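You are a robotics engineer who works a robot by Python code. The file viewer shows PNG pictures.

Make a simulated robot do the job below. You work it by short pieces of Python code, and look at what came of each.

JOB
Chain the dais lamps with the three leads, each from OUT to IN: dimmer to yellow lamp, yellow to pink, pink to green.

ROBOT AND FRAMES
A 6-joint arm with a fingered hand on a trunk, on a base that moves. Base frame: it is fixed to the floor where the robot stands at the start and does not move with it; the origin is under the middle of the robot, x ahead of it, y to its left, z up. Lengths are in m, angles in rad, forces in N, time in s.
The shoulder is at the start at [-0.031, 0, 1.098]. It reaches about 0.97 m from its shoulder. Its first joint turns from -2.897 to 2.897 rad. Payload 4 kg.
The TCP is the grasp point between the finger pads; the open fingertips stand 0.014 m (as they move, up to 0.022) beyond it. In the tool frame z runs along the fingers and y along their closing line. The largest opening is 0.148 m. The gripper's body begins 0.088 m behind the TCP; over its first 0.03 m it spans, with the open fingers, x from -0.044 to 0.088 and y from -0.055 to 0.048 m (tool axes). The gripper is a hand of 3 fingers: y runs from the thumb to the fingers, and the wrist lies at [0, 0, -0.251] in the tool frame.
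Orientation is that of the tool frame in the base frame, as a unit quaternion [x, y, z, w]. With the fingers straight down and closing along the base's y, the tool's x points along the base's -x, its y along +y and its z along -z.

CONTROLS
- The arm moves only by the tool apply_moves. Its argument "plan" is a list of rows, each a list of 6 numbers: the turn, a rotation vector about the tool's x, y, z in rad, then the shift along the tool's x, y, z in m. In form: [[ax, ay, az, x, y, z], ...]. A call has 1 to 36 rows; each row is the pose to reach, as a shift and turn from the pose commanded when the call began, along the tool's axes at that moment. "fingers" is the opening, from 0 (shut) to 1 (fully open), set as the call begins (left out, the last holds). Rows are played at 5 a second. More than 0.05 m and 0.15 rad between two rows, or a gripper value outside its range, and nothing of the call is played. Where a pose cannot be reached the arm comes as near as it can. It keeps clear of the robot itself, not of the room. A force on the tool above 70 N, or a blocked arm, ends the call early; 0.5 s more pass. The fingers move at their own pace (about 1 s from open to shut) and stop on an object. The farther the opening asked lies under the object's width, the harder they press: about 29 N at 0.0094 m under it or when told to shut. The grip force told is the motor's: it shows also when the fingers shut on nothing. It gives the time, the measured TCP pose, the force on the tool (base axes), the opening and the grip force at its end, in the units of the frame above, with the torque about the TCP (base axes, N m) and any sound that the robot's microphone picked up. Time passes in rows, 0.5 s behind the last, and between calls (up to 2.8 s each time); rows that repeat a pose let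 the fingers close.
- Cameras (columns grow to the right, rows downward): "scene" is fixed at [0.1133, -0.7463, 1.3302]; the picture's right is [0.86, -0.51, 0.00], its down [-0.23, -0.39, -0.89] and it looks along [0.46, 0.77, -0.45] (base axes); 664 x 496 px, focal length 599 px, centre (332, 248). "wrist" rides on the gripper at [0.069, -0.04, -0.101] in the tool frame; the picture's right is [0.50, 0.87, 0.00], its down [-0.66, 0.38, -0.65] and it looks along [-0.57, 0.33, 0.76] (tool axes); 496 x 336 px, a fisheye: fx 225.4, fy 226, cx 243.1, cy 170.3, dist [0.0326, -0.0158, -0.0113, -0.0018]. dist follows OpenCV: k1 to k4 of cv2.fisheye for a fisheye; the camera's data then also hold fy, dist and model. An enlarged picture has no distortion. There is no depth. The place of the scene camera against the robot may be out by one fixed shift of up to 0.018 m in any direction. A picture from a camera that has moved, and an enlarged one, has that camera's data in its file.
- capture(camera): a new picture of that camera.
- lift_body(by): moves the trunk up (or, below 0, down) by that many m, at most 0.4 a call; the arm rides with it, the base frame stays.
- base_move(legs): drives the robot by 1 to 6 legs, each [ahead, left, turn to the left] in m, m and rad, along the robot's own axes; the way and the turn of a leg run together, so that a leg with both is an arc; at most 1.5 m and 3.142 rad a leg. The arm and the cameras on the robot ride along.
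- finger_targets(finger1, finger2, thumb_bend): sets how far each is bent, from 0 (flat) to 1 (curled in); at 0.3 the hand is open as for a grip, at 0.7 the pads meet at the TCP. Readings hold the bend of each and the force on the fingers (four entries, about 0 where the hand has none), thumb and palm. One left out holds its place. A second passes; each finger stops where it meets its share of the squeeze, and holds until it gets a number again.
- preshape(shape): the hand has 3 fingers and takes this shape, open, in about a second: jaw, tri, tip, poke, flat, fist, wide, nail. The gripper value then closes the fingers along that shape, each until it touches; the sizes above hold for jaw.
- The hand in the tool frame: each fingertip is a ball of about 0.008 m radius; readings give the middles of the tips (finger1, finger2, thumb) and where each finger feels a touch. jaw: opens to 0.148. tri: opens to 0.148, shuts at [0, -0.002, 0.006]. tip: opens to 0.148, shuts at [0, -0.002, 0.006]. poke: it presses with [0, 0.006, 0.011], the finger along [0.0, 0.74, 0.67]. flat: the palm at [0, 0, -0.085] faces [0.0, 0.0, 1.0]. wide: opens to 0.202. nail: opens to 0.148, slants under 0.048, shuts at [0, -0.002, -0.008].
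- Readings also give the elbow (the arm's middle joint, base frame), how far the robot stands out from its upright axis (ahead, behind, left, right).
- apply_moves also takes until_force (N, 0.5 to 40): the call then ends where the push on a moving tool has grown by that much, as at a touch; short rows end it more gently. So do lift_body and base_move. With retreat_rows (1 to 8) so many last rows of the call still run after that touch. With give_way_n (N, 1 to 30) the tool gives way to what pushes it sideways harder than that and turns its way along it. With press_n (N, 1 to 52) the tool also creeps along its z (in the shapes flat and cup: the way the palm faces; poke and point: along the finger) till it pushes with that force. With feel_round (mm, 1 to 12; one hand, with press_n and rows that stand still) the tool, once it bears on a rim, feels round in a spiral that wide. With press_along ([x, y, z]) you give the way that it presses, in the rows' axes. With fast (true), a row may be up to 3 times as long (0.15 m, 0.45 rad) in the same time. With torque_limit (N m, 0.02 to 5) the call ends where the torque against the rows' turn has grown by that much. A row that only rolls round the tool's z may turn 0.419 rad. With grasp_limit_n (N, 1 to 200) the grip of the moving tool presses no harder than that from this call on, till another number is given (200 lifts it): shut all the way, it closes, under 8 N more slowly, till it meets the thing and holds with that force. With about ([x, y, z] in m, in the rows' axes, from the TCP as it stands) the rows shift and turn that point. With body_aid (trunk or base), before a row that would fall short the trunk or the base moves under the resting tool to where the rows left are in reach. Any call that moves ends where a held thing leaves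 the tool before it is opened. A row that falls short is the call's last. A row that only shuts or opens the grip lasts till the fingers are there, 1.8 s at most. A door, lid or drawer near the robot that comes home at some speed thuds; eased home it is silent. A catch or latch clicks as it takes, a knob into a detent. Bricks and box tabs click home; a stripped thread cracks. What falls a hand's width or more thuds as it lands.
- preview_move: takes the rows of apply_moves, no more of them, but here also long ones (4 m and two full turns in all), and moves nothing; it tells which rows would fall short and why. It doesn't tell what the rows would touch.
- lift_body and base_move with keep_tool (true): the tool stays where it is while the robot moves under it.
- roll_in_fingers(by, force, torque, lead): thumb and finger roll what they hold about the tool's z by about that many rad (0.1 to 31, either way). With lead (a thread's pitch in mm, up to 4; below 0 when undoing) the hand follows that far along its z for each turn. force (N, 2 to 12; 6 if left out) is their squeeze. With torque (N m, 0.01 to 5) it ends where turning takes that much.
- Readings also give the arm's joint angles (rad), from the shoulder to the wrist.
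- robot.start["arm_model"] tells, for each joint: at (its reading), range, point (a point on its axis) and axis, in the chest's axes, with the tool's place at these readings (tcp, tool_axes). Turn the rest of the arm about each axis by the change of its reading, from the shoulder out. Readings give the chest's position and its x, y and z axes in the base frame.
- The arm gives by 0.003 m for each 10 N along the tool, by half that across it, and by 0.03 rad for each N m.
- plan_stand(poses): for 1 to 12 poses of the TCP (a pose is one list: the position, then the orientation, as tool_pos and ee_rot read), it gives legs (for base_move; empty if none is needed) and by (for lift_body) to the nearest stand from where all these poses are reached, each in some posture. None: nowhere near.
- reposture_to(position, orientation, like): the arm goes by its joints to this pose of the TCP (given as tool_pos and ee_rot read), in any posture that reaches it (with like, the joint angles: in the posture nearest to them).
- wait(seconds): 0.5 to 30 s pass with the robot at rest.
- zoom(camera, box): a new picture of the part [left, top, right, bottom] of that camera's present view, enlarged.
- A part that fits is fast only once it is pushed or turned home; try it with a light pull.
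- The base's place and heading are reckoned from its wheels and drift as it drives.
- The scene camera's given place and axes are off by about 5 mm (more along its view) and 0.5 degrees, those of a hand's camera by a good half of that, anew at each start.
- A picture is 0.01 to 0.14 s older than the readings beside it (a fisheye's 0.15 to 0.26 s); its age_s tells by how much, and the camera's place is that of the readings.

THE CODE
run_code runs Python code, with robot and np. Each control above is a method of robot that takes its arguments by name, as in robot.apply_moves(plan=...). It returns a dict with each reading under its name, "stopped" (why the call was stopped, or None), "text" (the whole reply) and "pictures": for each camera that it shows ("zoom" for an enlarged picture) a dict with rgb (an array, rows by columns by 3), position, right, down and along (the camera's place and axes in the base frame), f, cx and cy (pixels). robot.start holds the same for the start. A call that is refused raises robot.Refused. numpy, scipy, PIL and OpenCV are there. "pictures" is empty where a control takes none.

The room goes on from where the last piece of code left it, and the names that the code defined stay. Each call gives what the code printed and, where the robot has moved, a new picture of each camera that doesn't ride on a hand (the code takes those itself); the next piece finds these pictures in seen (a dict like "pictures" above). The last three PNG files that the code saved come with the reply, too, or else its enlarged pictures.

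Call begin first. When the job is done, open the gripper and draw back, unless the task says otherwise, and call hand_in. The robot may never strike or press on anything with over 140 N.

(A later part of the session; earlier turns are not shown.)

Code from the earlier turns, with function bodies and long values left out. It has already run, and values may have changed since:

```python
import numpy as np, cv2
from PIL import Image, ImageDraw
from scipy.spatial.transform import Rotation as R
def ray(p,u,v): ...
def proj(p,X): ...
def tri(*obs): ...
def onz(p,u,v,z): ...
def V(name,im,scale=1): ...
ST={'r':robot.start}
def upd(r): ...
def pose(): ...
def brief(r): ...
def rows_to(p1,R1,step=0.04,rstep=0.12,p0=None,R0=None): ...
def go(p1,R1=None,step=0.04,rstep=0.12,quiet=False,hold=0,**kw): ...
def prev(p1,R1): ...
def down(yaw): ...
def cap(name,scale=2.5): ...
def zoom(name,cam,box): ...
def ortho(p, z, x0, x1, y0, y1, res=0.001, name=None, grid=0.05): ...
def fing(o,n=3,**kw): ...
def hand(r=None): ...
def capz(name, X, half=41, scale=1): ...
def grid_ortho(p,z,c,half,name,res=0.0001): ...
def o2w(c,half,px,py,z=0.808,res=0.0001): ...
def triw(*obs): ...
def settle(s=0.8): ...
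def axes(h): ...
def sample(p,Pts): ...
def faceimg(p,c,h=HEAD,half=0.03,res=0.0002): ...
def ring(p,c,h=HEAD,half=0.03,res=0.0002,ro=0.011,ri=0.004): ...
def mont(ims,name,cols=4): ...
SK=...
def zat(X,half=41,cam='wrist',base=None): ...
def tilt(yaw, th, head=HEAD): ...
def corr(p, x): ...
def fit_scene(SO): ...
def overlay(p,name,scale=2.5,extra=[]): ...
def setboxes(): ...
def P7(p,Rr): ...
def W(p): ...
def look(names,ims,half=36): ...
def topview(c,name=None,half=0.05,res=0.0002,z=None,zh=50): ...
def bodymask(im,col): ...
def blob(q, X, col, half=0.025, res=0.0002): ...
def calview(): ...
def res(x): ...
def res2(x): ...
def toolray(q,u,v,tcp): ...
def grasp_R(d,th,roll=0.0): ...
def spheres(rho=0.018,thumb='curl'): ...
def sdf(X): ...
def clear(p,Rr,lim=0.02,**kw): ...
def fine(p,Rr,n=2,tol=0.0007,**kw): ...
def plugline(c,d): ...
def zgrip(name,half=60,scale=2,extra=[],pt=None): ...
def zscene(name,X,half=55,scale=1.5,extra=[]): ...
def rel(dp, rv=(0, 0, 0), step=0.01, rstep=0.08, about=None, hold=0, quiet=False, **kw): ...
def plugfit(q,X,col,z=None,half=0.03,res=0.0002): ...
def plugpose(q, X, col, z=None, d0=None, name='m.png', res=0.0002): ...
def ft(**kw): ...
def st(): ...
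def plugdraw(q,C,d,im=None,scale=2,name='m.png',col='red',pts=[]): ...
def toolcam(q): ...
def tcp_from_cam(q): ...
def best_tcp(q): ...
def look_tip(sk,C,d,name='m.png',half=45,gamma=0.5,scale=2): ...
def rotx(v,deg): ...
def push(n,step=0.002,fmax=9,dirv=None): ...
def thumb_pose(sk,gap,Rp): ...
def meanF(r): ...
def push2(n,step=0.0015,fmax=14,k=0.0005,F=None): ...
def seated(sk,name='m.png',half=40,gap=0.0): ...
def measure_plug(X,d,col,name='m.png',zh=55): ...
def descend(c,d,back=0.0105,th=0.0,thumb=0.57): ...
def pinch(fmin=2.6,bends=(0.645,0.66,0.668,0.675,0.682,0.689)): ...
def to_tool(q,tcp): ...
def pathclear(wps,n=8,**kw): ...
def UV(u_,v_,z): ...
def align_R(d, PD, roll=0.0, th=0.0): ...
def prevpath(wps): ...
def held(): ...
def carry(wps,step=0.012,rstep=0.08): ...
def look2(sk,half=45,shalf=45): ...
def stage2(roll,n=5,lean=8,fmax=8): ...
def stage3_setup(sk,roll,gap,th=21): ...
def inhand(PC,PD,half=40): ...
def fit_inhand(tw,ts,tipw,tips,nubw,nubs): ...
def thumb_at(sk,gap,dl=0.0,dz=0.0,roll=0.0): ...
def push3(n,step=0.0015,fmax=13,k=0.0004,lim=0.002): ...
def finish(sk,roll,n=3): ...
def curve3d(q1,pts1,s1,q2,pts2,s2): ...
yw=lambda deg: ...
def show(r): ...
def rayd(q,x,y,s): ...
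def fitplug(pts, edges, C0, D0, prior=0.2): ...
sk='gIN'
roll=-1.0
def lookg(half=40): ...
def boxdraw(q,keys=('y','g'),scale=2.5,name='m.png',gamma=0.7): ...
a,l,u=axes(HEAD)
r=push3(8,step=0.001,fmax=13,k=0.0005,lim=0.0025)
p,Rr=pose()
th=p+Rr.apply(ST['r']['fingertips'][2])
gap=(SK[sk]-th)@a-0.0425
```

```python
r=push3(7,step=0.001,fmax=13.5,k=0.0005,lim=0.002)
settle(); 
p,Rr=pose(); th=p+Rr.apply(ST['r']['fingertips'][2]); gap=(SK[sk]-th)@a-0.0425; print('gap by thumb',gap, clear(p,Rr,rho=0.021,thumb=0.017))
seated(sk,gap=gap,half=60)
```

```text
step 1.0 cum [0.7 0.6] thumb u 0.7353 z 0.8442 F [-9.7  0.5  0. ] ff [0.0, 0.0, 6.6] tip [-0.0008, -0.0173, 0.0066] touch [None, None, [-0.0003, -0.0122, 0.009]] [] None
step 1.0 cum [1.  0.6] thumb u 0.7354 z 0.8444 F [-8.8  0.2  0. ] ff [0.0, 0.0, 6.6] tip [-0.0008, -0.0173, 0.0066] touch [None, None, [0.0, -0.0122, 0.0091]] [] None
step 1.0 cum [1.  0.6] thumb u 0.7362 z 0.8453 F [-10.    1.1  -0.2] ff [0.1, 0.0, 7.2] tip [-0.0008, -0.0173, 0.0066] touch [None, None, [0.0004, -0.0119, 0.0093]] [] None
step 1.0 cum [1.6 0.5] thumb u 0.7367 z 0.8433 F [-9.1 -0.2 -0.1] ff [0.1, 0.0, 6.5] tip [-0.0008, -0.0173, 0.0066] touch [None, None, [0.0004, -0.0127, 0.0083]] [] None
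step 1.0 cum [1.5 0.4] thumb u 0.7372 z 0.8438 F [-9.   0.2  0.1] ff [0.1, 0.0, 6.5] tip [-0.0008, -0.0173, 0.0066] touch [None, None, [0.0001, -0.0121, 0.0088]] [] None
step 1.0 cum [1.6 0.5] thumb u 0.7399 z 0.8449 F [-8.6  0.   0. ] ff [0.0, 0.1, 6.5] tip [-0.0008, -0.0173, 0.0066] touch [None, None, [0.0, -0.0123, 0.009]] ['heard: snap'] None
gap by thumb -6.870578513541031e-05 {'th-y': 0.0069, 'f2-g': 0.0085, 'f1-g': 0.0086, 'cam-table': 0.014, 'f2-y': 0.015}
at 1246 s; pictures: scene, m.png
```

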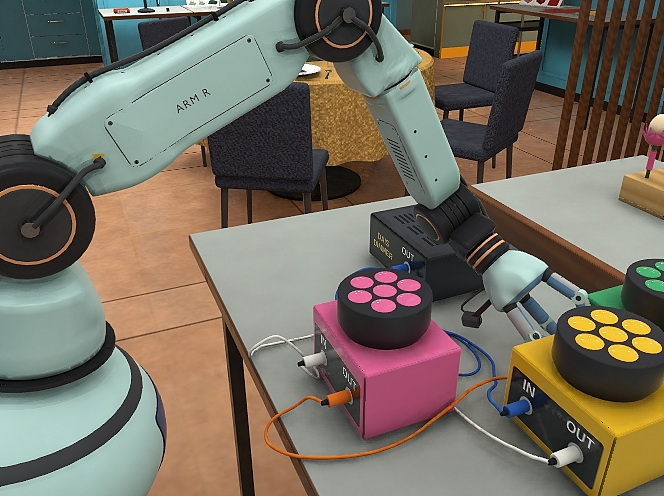

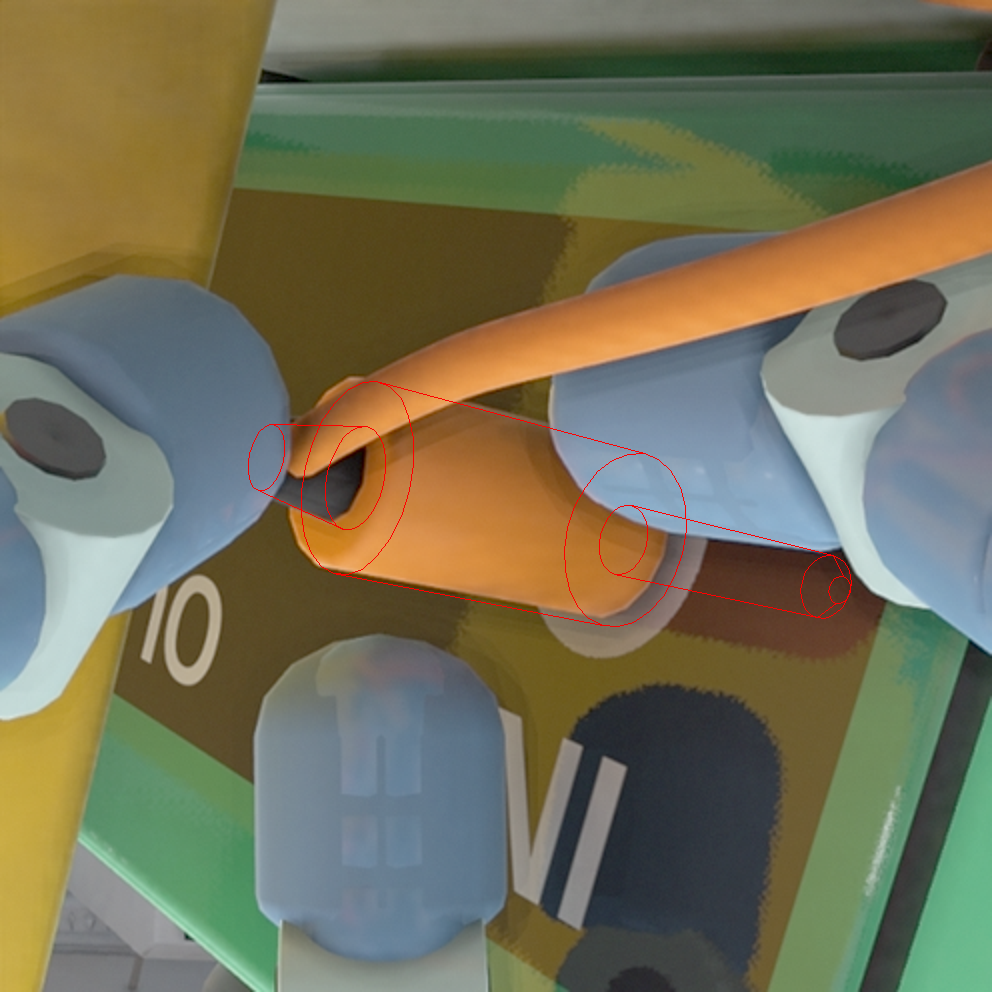

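```python
r=push3(4,step=0.0012,fmax=12.0,lim=0.001)
rel(-a*0.010,step=0.003,quiet=True); st()
ft(thumb_bend=0.62); 
up=R.from_rotvec(a*roll).apply(u)
p,Rr=pose(); print([clear(p+up*s,Rr,rho=0.021,thumb=0.022) for s in (0,0.02,0.045)])
r=rel(up*0.04,step=0.005,until_force=3); settle(); st()
im=robot.capture(camera='wrist')['pictures']['wrist']['rgb']; Image.fromarray((255*(im/255.)**0.7).astype('u1')).resize((1240,840),Image.LANCZOS).save('w.png')
seated(sk,gap=0,half=45)
```

```text
step 1.2 cum [-0.  -0.1] thumb u 0.7400 z 0.8440 F [-10.9   0.4  -0.7] ff [0.1, 0.1, 8.2] tip [-0.0008, -0.0173, 0.0066] touch [None, None, [0.0004, -0.0115, 0.0083]] [] None
step 1.2 cum [ 0.1 -0.4] thumb u 0.7400 z 0.8426 F [-11.8   0.4   0.8] ff [0.0, 0.1, 8.9] tip [0.0008, -0.0174, 0.0061] touch [None, None, [0.0, -0.0114, 0.0089]] [] None
step 1.2 cum [ 0.3 -0.1] thumb u 0.7419 z 0.8417 F [-14.4   1.4   1.1] ff [0.0, 0.1, 10.8] tip [-0.0002, -0.0186, 0.0075] touch [None, None, [-0.0003, -0.0137, 0.0088]] [] None
step 0.0 cum [0.9 0.4] thumb u 0.7419 z 0.8420 F [-13.    0.7  -0.3] ff [0.1, 0.0, 9.8] tip [-0.0002, -0.0186, 0.0075] touch [None, None, [-0.0007, -0.0143, 0.009]] [] None
fingers w 0.016 bend [0.62, 0.64, 0.67] tips [[0.0201, 0.0118, 0.0059], [-0.0175, 0.0096, 0.0061], [0.0002, -0.013, 0.0057]] ff 0.2 [0.1, 0.0, 0.0, 0.0, 1.8, 0.0]
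   touch [None, None, [0.0, -0.0071, 0.0085]] F [-1.9, -1.0, -1.1] pos [0.7147, -0.3312, 0.8493] None
fingers w 0.0247 bend [0.62, 0.64, 0.61] tips [[0.0201, 0.0118, 0.0059], [-0.0175, 0.0096, 0.0061], [-0.0001, -0.0233, 0.0059]] ff 0.1 [0.0, 0.0, 0.0, 0.0, 0.1, 0.0]
   touch None F [-0.3, 0.0, 0.2] pos [0.7142, -0.3328, 0.8506] None
[{'th-y': 0.0051, 'f2-g': 0.0115, 'f1-g': 0.0116, 'f2-y': 0.0127, 'cam-table': 0.0129}, {'f2-g': 0.0115, 'f1-g': 0.012}, {'f2-g': 0.0119, 'f1-g': 0.018}]
t 1254.7 pos [0.7182, -0.2983, 0.8724] q [0.59, 0.635, -0.249, 0.432] F [-0.1, 0.2, 0.0] T [-0.03, -0.03, -0.01] w 0.0243 ff 0.2 stop None
fingers w 0.0243 bend [0.62, 0.64, 0.62] tips [[0.0201, 0.0118, 0.0059], [-0.0175, 0.0096, 0.0061], [-0.0001, -0.0233, 0.0059]] ff 0.1 [0.0, 0.0, 0.1, 0.0, 0.0, 0.0]
   touch None F [1.7, -0.1, 0.2] pos [0.7181, -0.2984, 0.8721] None
at 1256 s; pictures: scene, w.png, m.png
```

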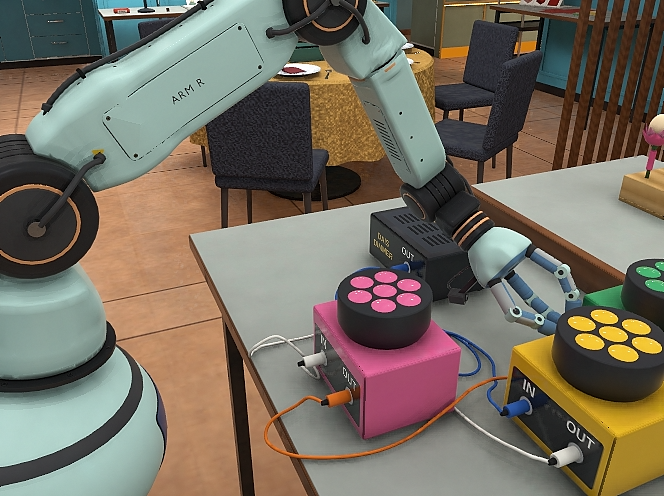

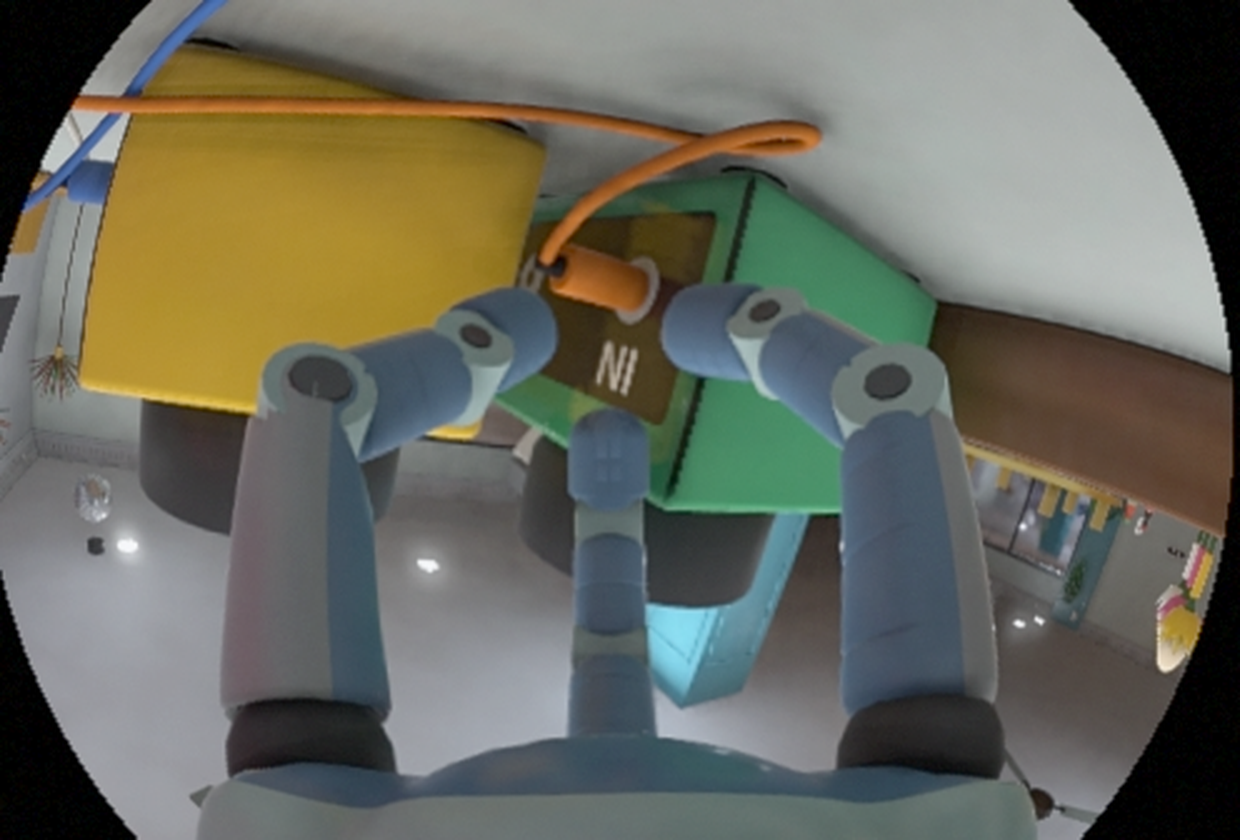

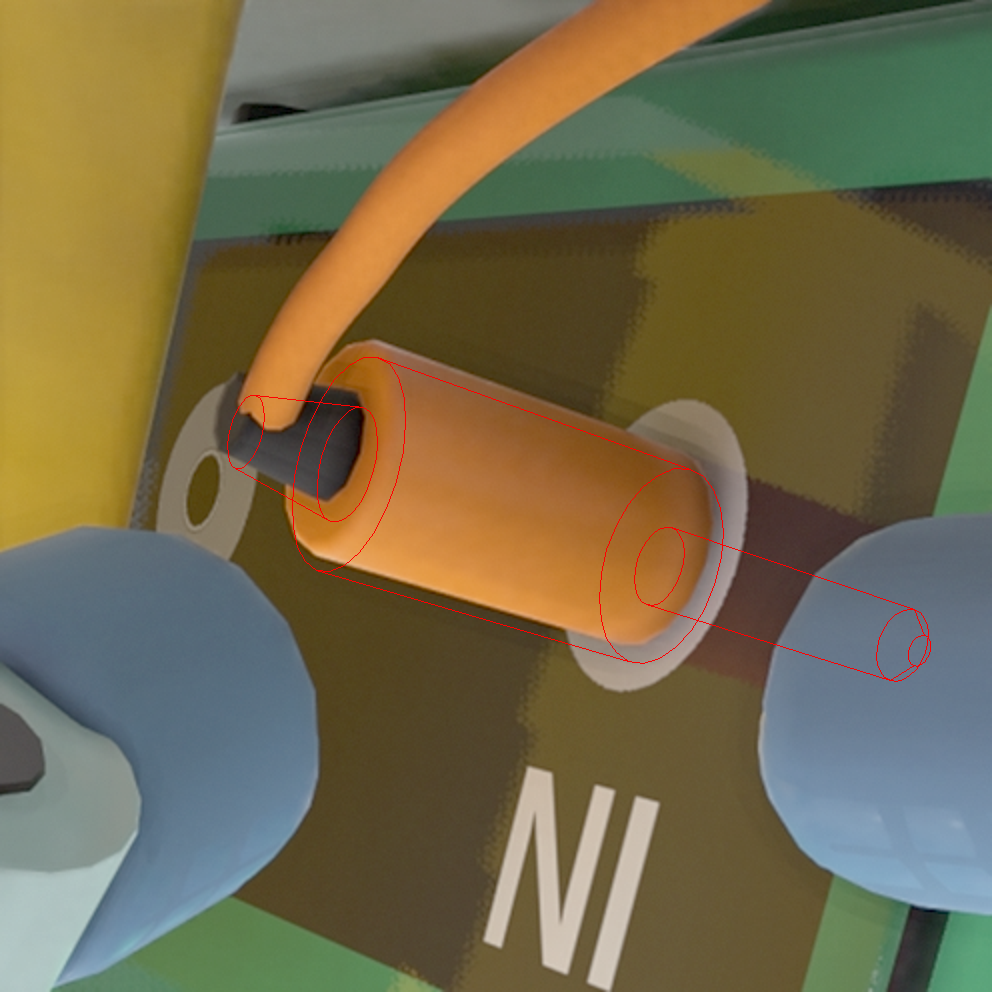

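```python
p,Rr=pose()
p1=p+u*0.06+l*0.02-a*0.01; p2=p1+u*0.10
for s in np.linspace(0,1,4): print(clear(p+(p1-p)*s,Rr,rho=0.021,thumb=0.024))
for s in np.linspace(0,1,4): print(clear(p1+(p2-p1)*s,Rr,rho=0.021,thumb=0.024))
print(robot.preview_move(plan=rows_to(p2,Rr,0.04,0.12))['text'][:600])
r=go(p1,Rr,step=0.01,until_force=4)
if not r['stopped']: r=go(p2,Rr,step=0.02,until_force=5)
settle()
im=robot.capture(camera='wrist')['pictures']['wrist']['rgb']; Image.fromarray((255*(im/255.)**0.7).astype('u1')).resize((1240,840),Image.LANCZOS).save('w.png')
```

```text
{'f2-g': 0.0123, 'f1-g': 0.0165}
{'f2-g': 0.0161}
{}
{}
{}
{}
{}
{}
every row is in reach
fingertips at the last pose, as now bent (base frame): [[0.724, -0.269, 1.014], [0.72, -0.29, 1.045], [0.69, -0.286, 1.025]]
t 1258.5 pos [0.7105, -0.2771, 0.9331] q [0.59, 0.635, -0.249, 0.432] F [0.2, 0.3, 0.9] T [-0.01, -0.03, 0.0] w 0.0243 ff 0.0 stop None
t 1262.9 pos [0.7098, -0.2768, 1.0307] q [0.59, 0.635, -0.249, 0.431] F [0.3, 0.0, -1.2] T [0.0, 0.0, -0.02] w 0.0243 ff 0.1 stop None
at 1264 s; pictures: scene, w.png
```

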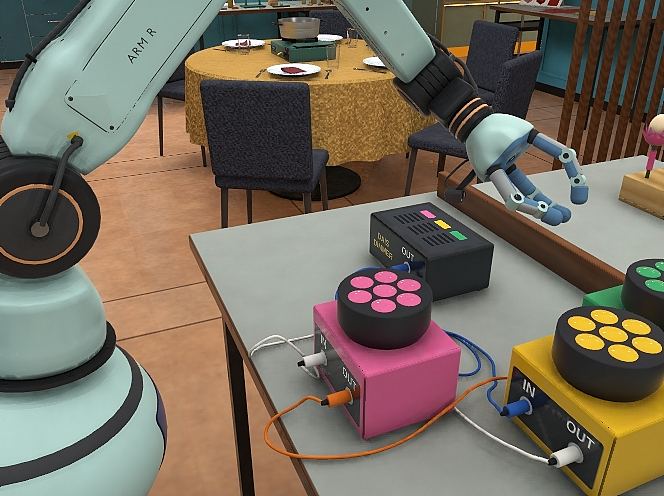

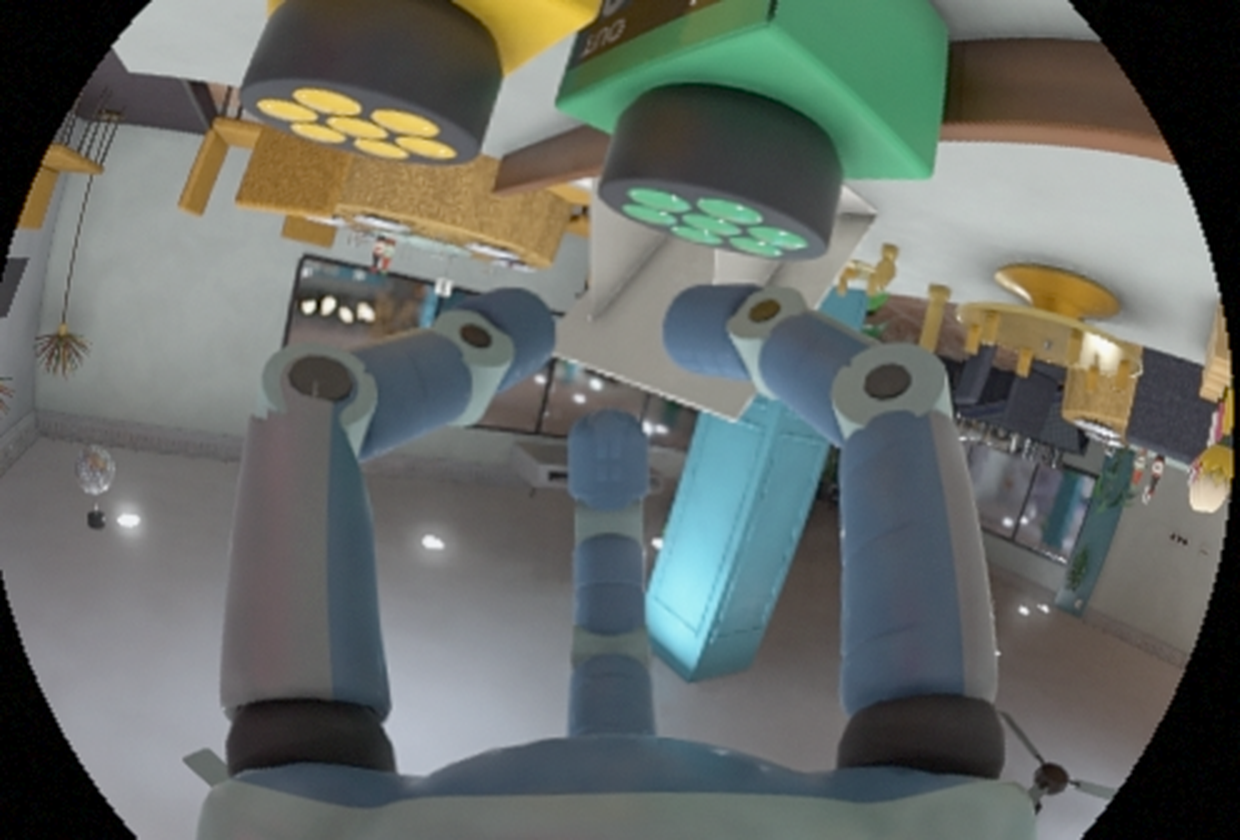

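```python
Rv=grasp_R(a,0.0,-0.25)
pv=np.array([0.60,-0.22,1.10])
p,Rr=pose()
print(robot.preview_move(plan=rows_to(pv,Rv,0.04,0.12))['text'][:500])
r=go(p+u*0.04,Rr,step=0.02,quiet=True)
r=go(pv,Rv,step=0.025,rstep=0.08)
r=upd(robot.apply_moves(plan=[[0]*6]*4,fingers=1.0,grasp_limit_n=200)); settle()
im=robot.capture(camera='wrist')['pictures']['wrist']['rgb']; Image.fromarray((255*(im/255.)**0.8).astype('u1')).resize((1240,840),Image.LANCZOS).save('w.png')
tiles=[]
for box in ([370,235,440,290],[290,335,375,415],[490,385,595,480]):
    z=robot.zoom(camera='scene',box=box)['pictures']['zoom']['rgb']; tiles.append(Image.fromarray(z).resize((560,int(560*z.shape[0]/z.shape[1]))))
H=max(t.size[1] for t in tiles); M=Image.new('RGB',(1680,H))
for i,t in enumerate(tiles): M.paste(t,(560*i,0))
M.save('m.png')
```

```text
every row is in reach
fingertips at the last pose, as now bent (base frame): [[0.613, -0.204, 1.089], [0.607, -0.24, 1.099], [0.577, -0.219, 1.094]]
t 1267.3 pos [0.5974, -0.222, 1.0999] q [0.746, 0.654, -0.091, 0.086] F [-0.6, -0.4, -0.7] T [0.01, -0.03, -0.03] w 0.0243 ff 0.0 stop None
at 1270 s; pictures: scene, w.png, m.png
```

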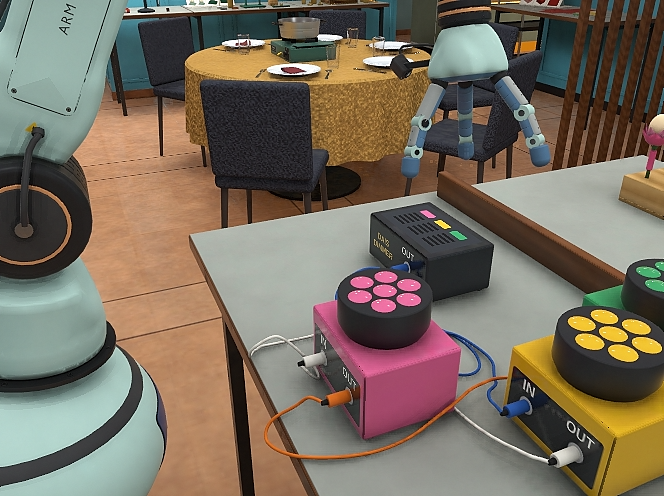

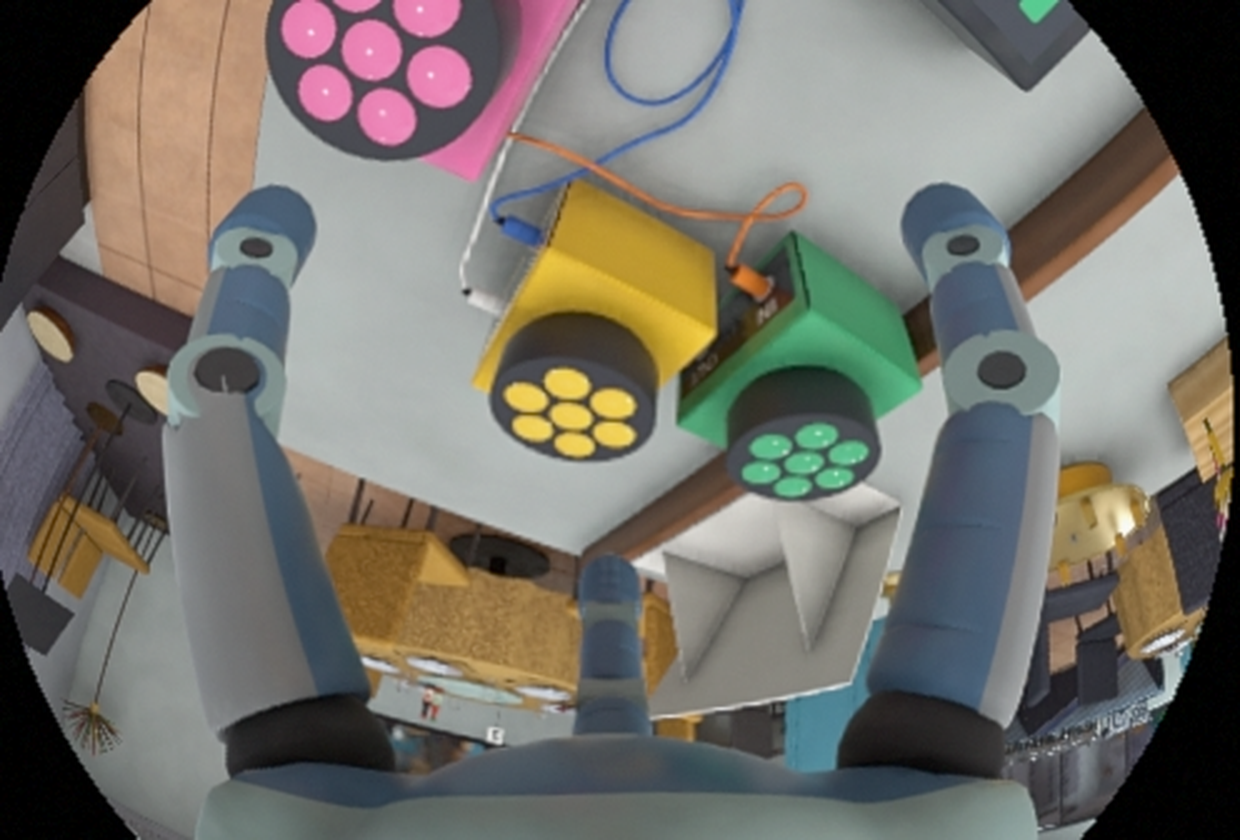

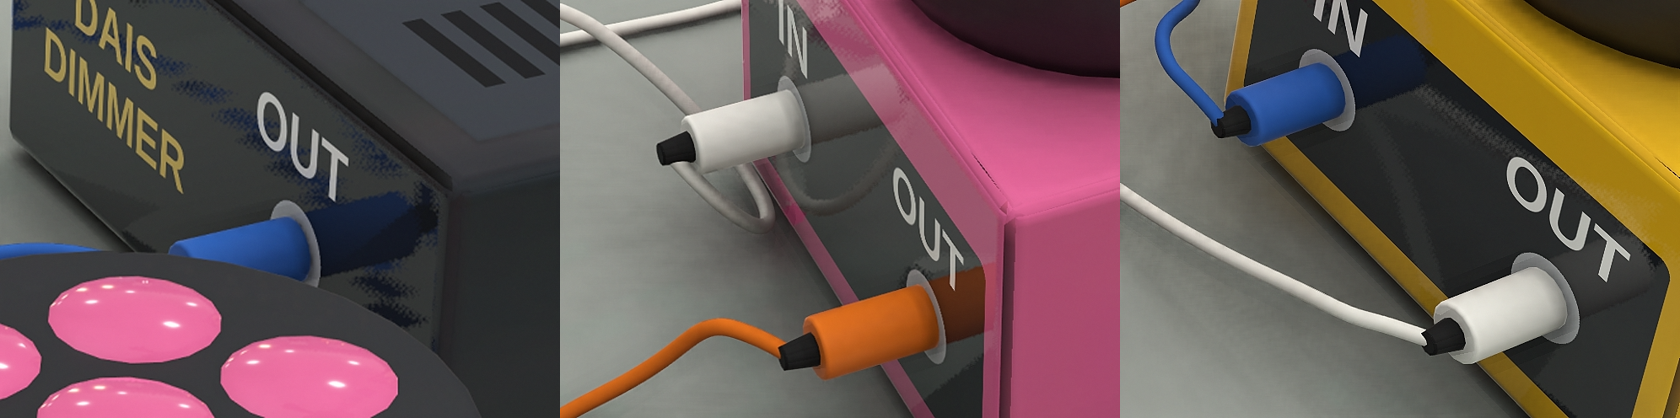

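```python
q=W(zat(SK['gIN']-a*0.015,22,base=W(robot.capture(camera='wrist')['pictures']['wrist'])))
Image.fromarray((255*(q['rgb']/255.)**0.7).astype('u1')).resize((600,600)).save('g.png')
p,Rr=pose()
pb=np.array([0.56,-0.12,1.20])
print(robot.preview_move(plan=rows_to(pb,Rr,0.04,0.12))['text'][:300])
r=go(pb,Rr,step=0.025)
r=upd(robot.base_move(legs=[[-0.15,0.05,0]])); print(r['stopped'],r['tool_pos'])
settle(1.5)
s1=robot.capture(camera='scene')['pictures']['scene']['rgb']; s0=robot.start['pictures']['scene']['rgb']
M=Image.new('RGB',(1328,496)); M.paste(Image.fromarray(s0),(0,0)); M.paste(Image.fromarray(s1),(664,0)); M.save('cmp.png')
Image.fromarray(((s0.astype(int)+s1)//2).astype('u1')).resize((1328,992),Image.LANCZOS).save('m.png')
```

```text
every row is in reach
fingertips at the last pose, as now bent (base frame): [[0.611, -0.057, 1.177], [0.593, -0.194, 1.212], [0.479, -0.11, 1.194]]
t 1271.8 pos [0.5614, -0.1182, 1.1997] q [0.746, 0.654, -0.094, 0.083] F [0.0, -0.1, -0.1] T [-0.03, -0.02, 0.02] w 0.148 ff 0.0 stop None
None [0.4124, -0.0681, 1.199]
at 1275 s; pictures: scene, g.png, cmp.png, m.png
```

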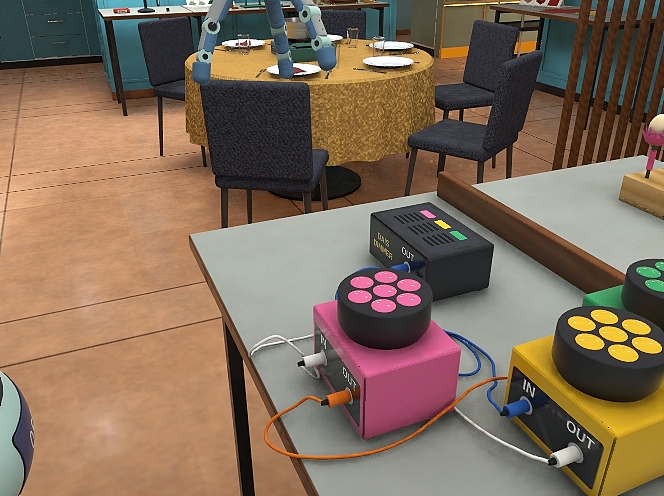

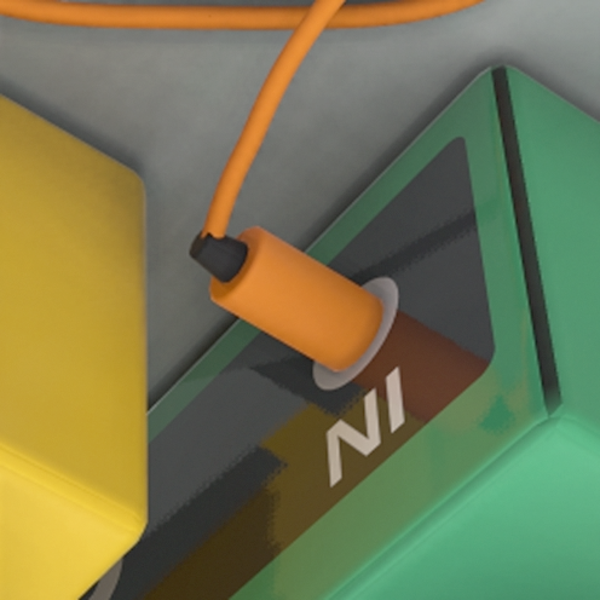

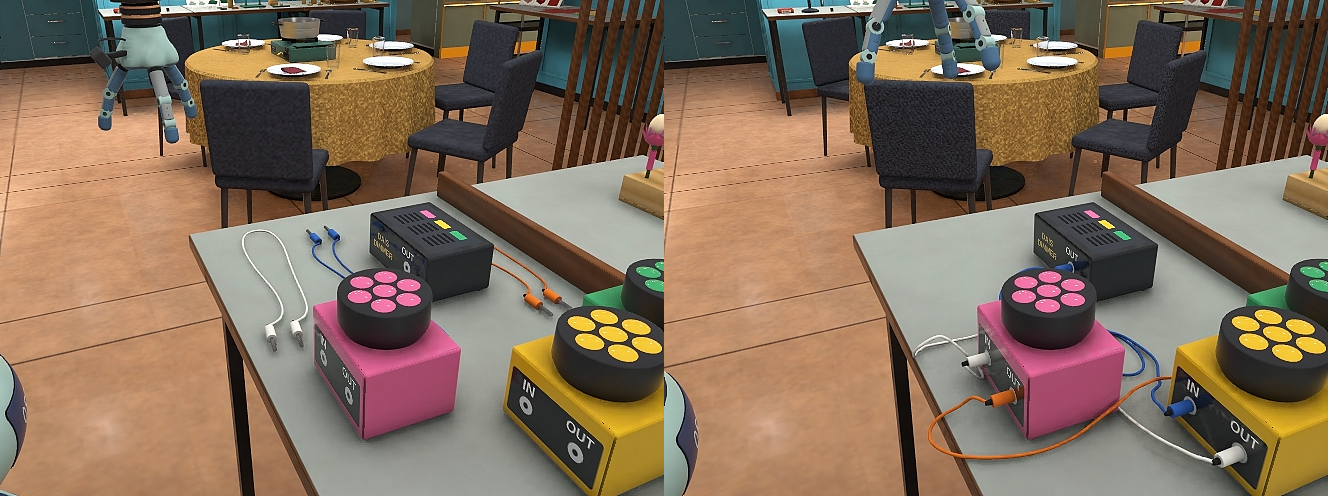

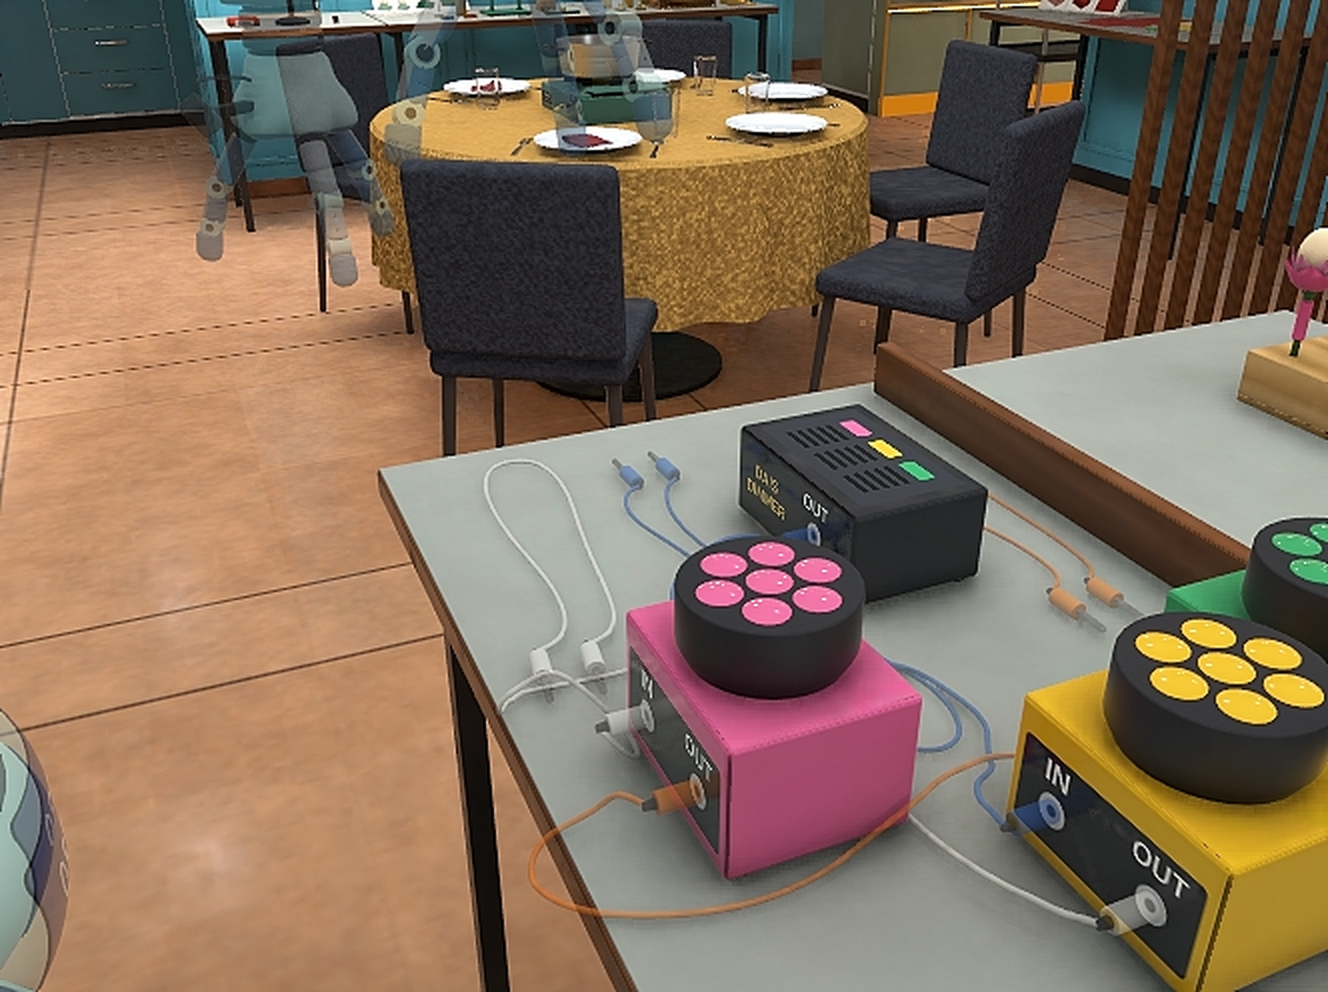

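Request:
hand_in()

```text
Handed in.
```

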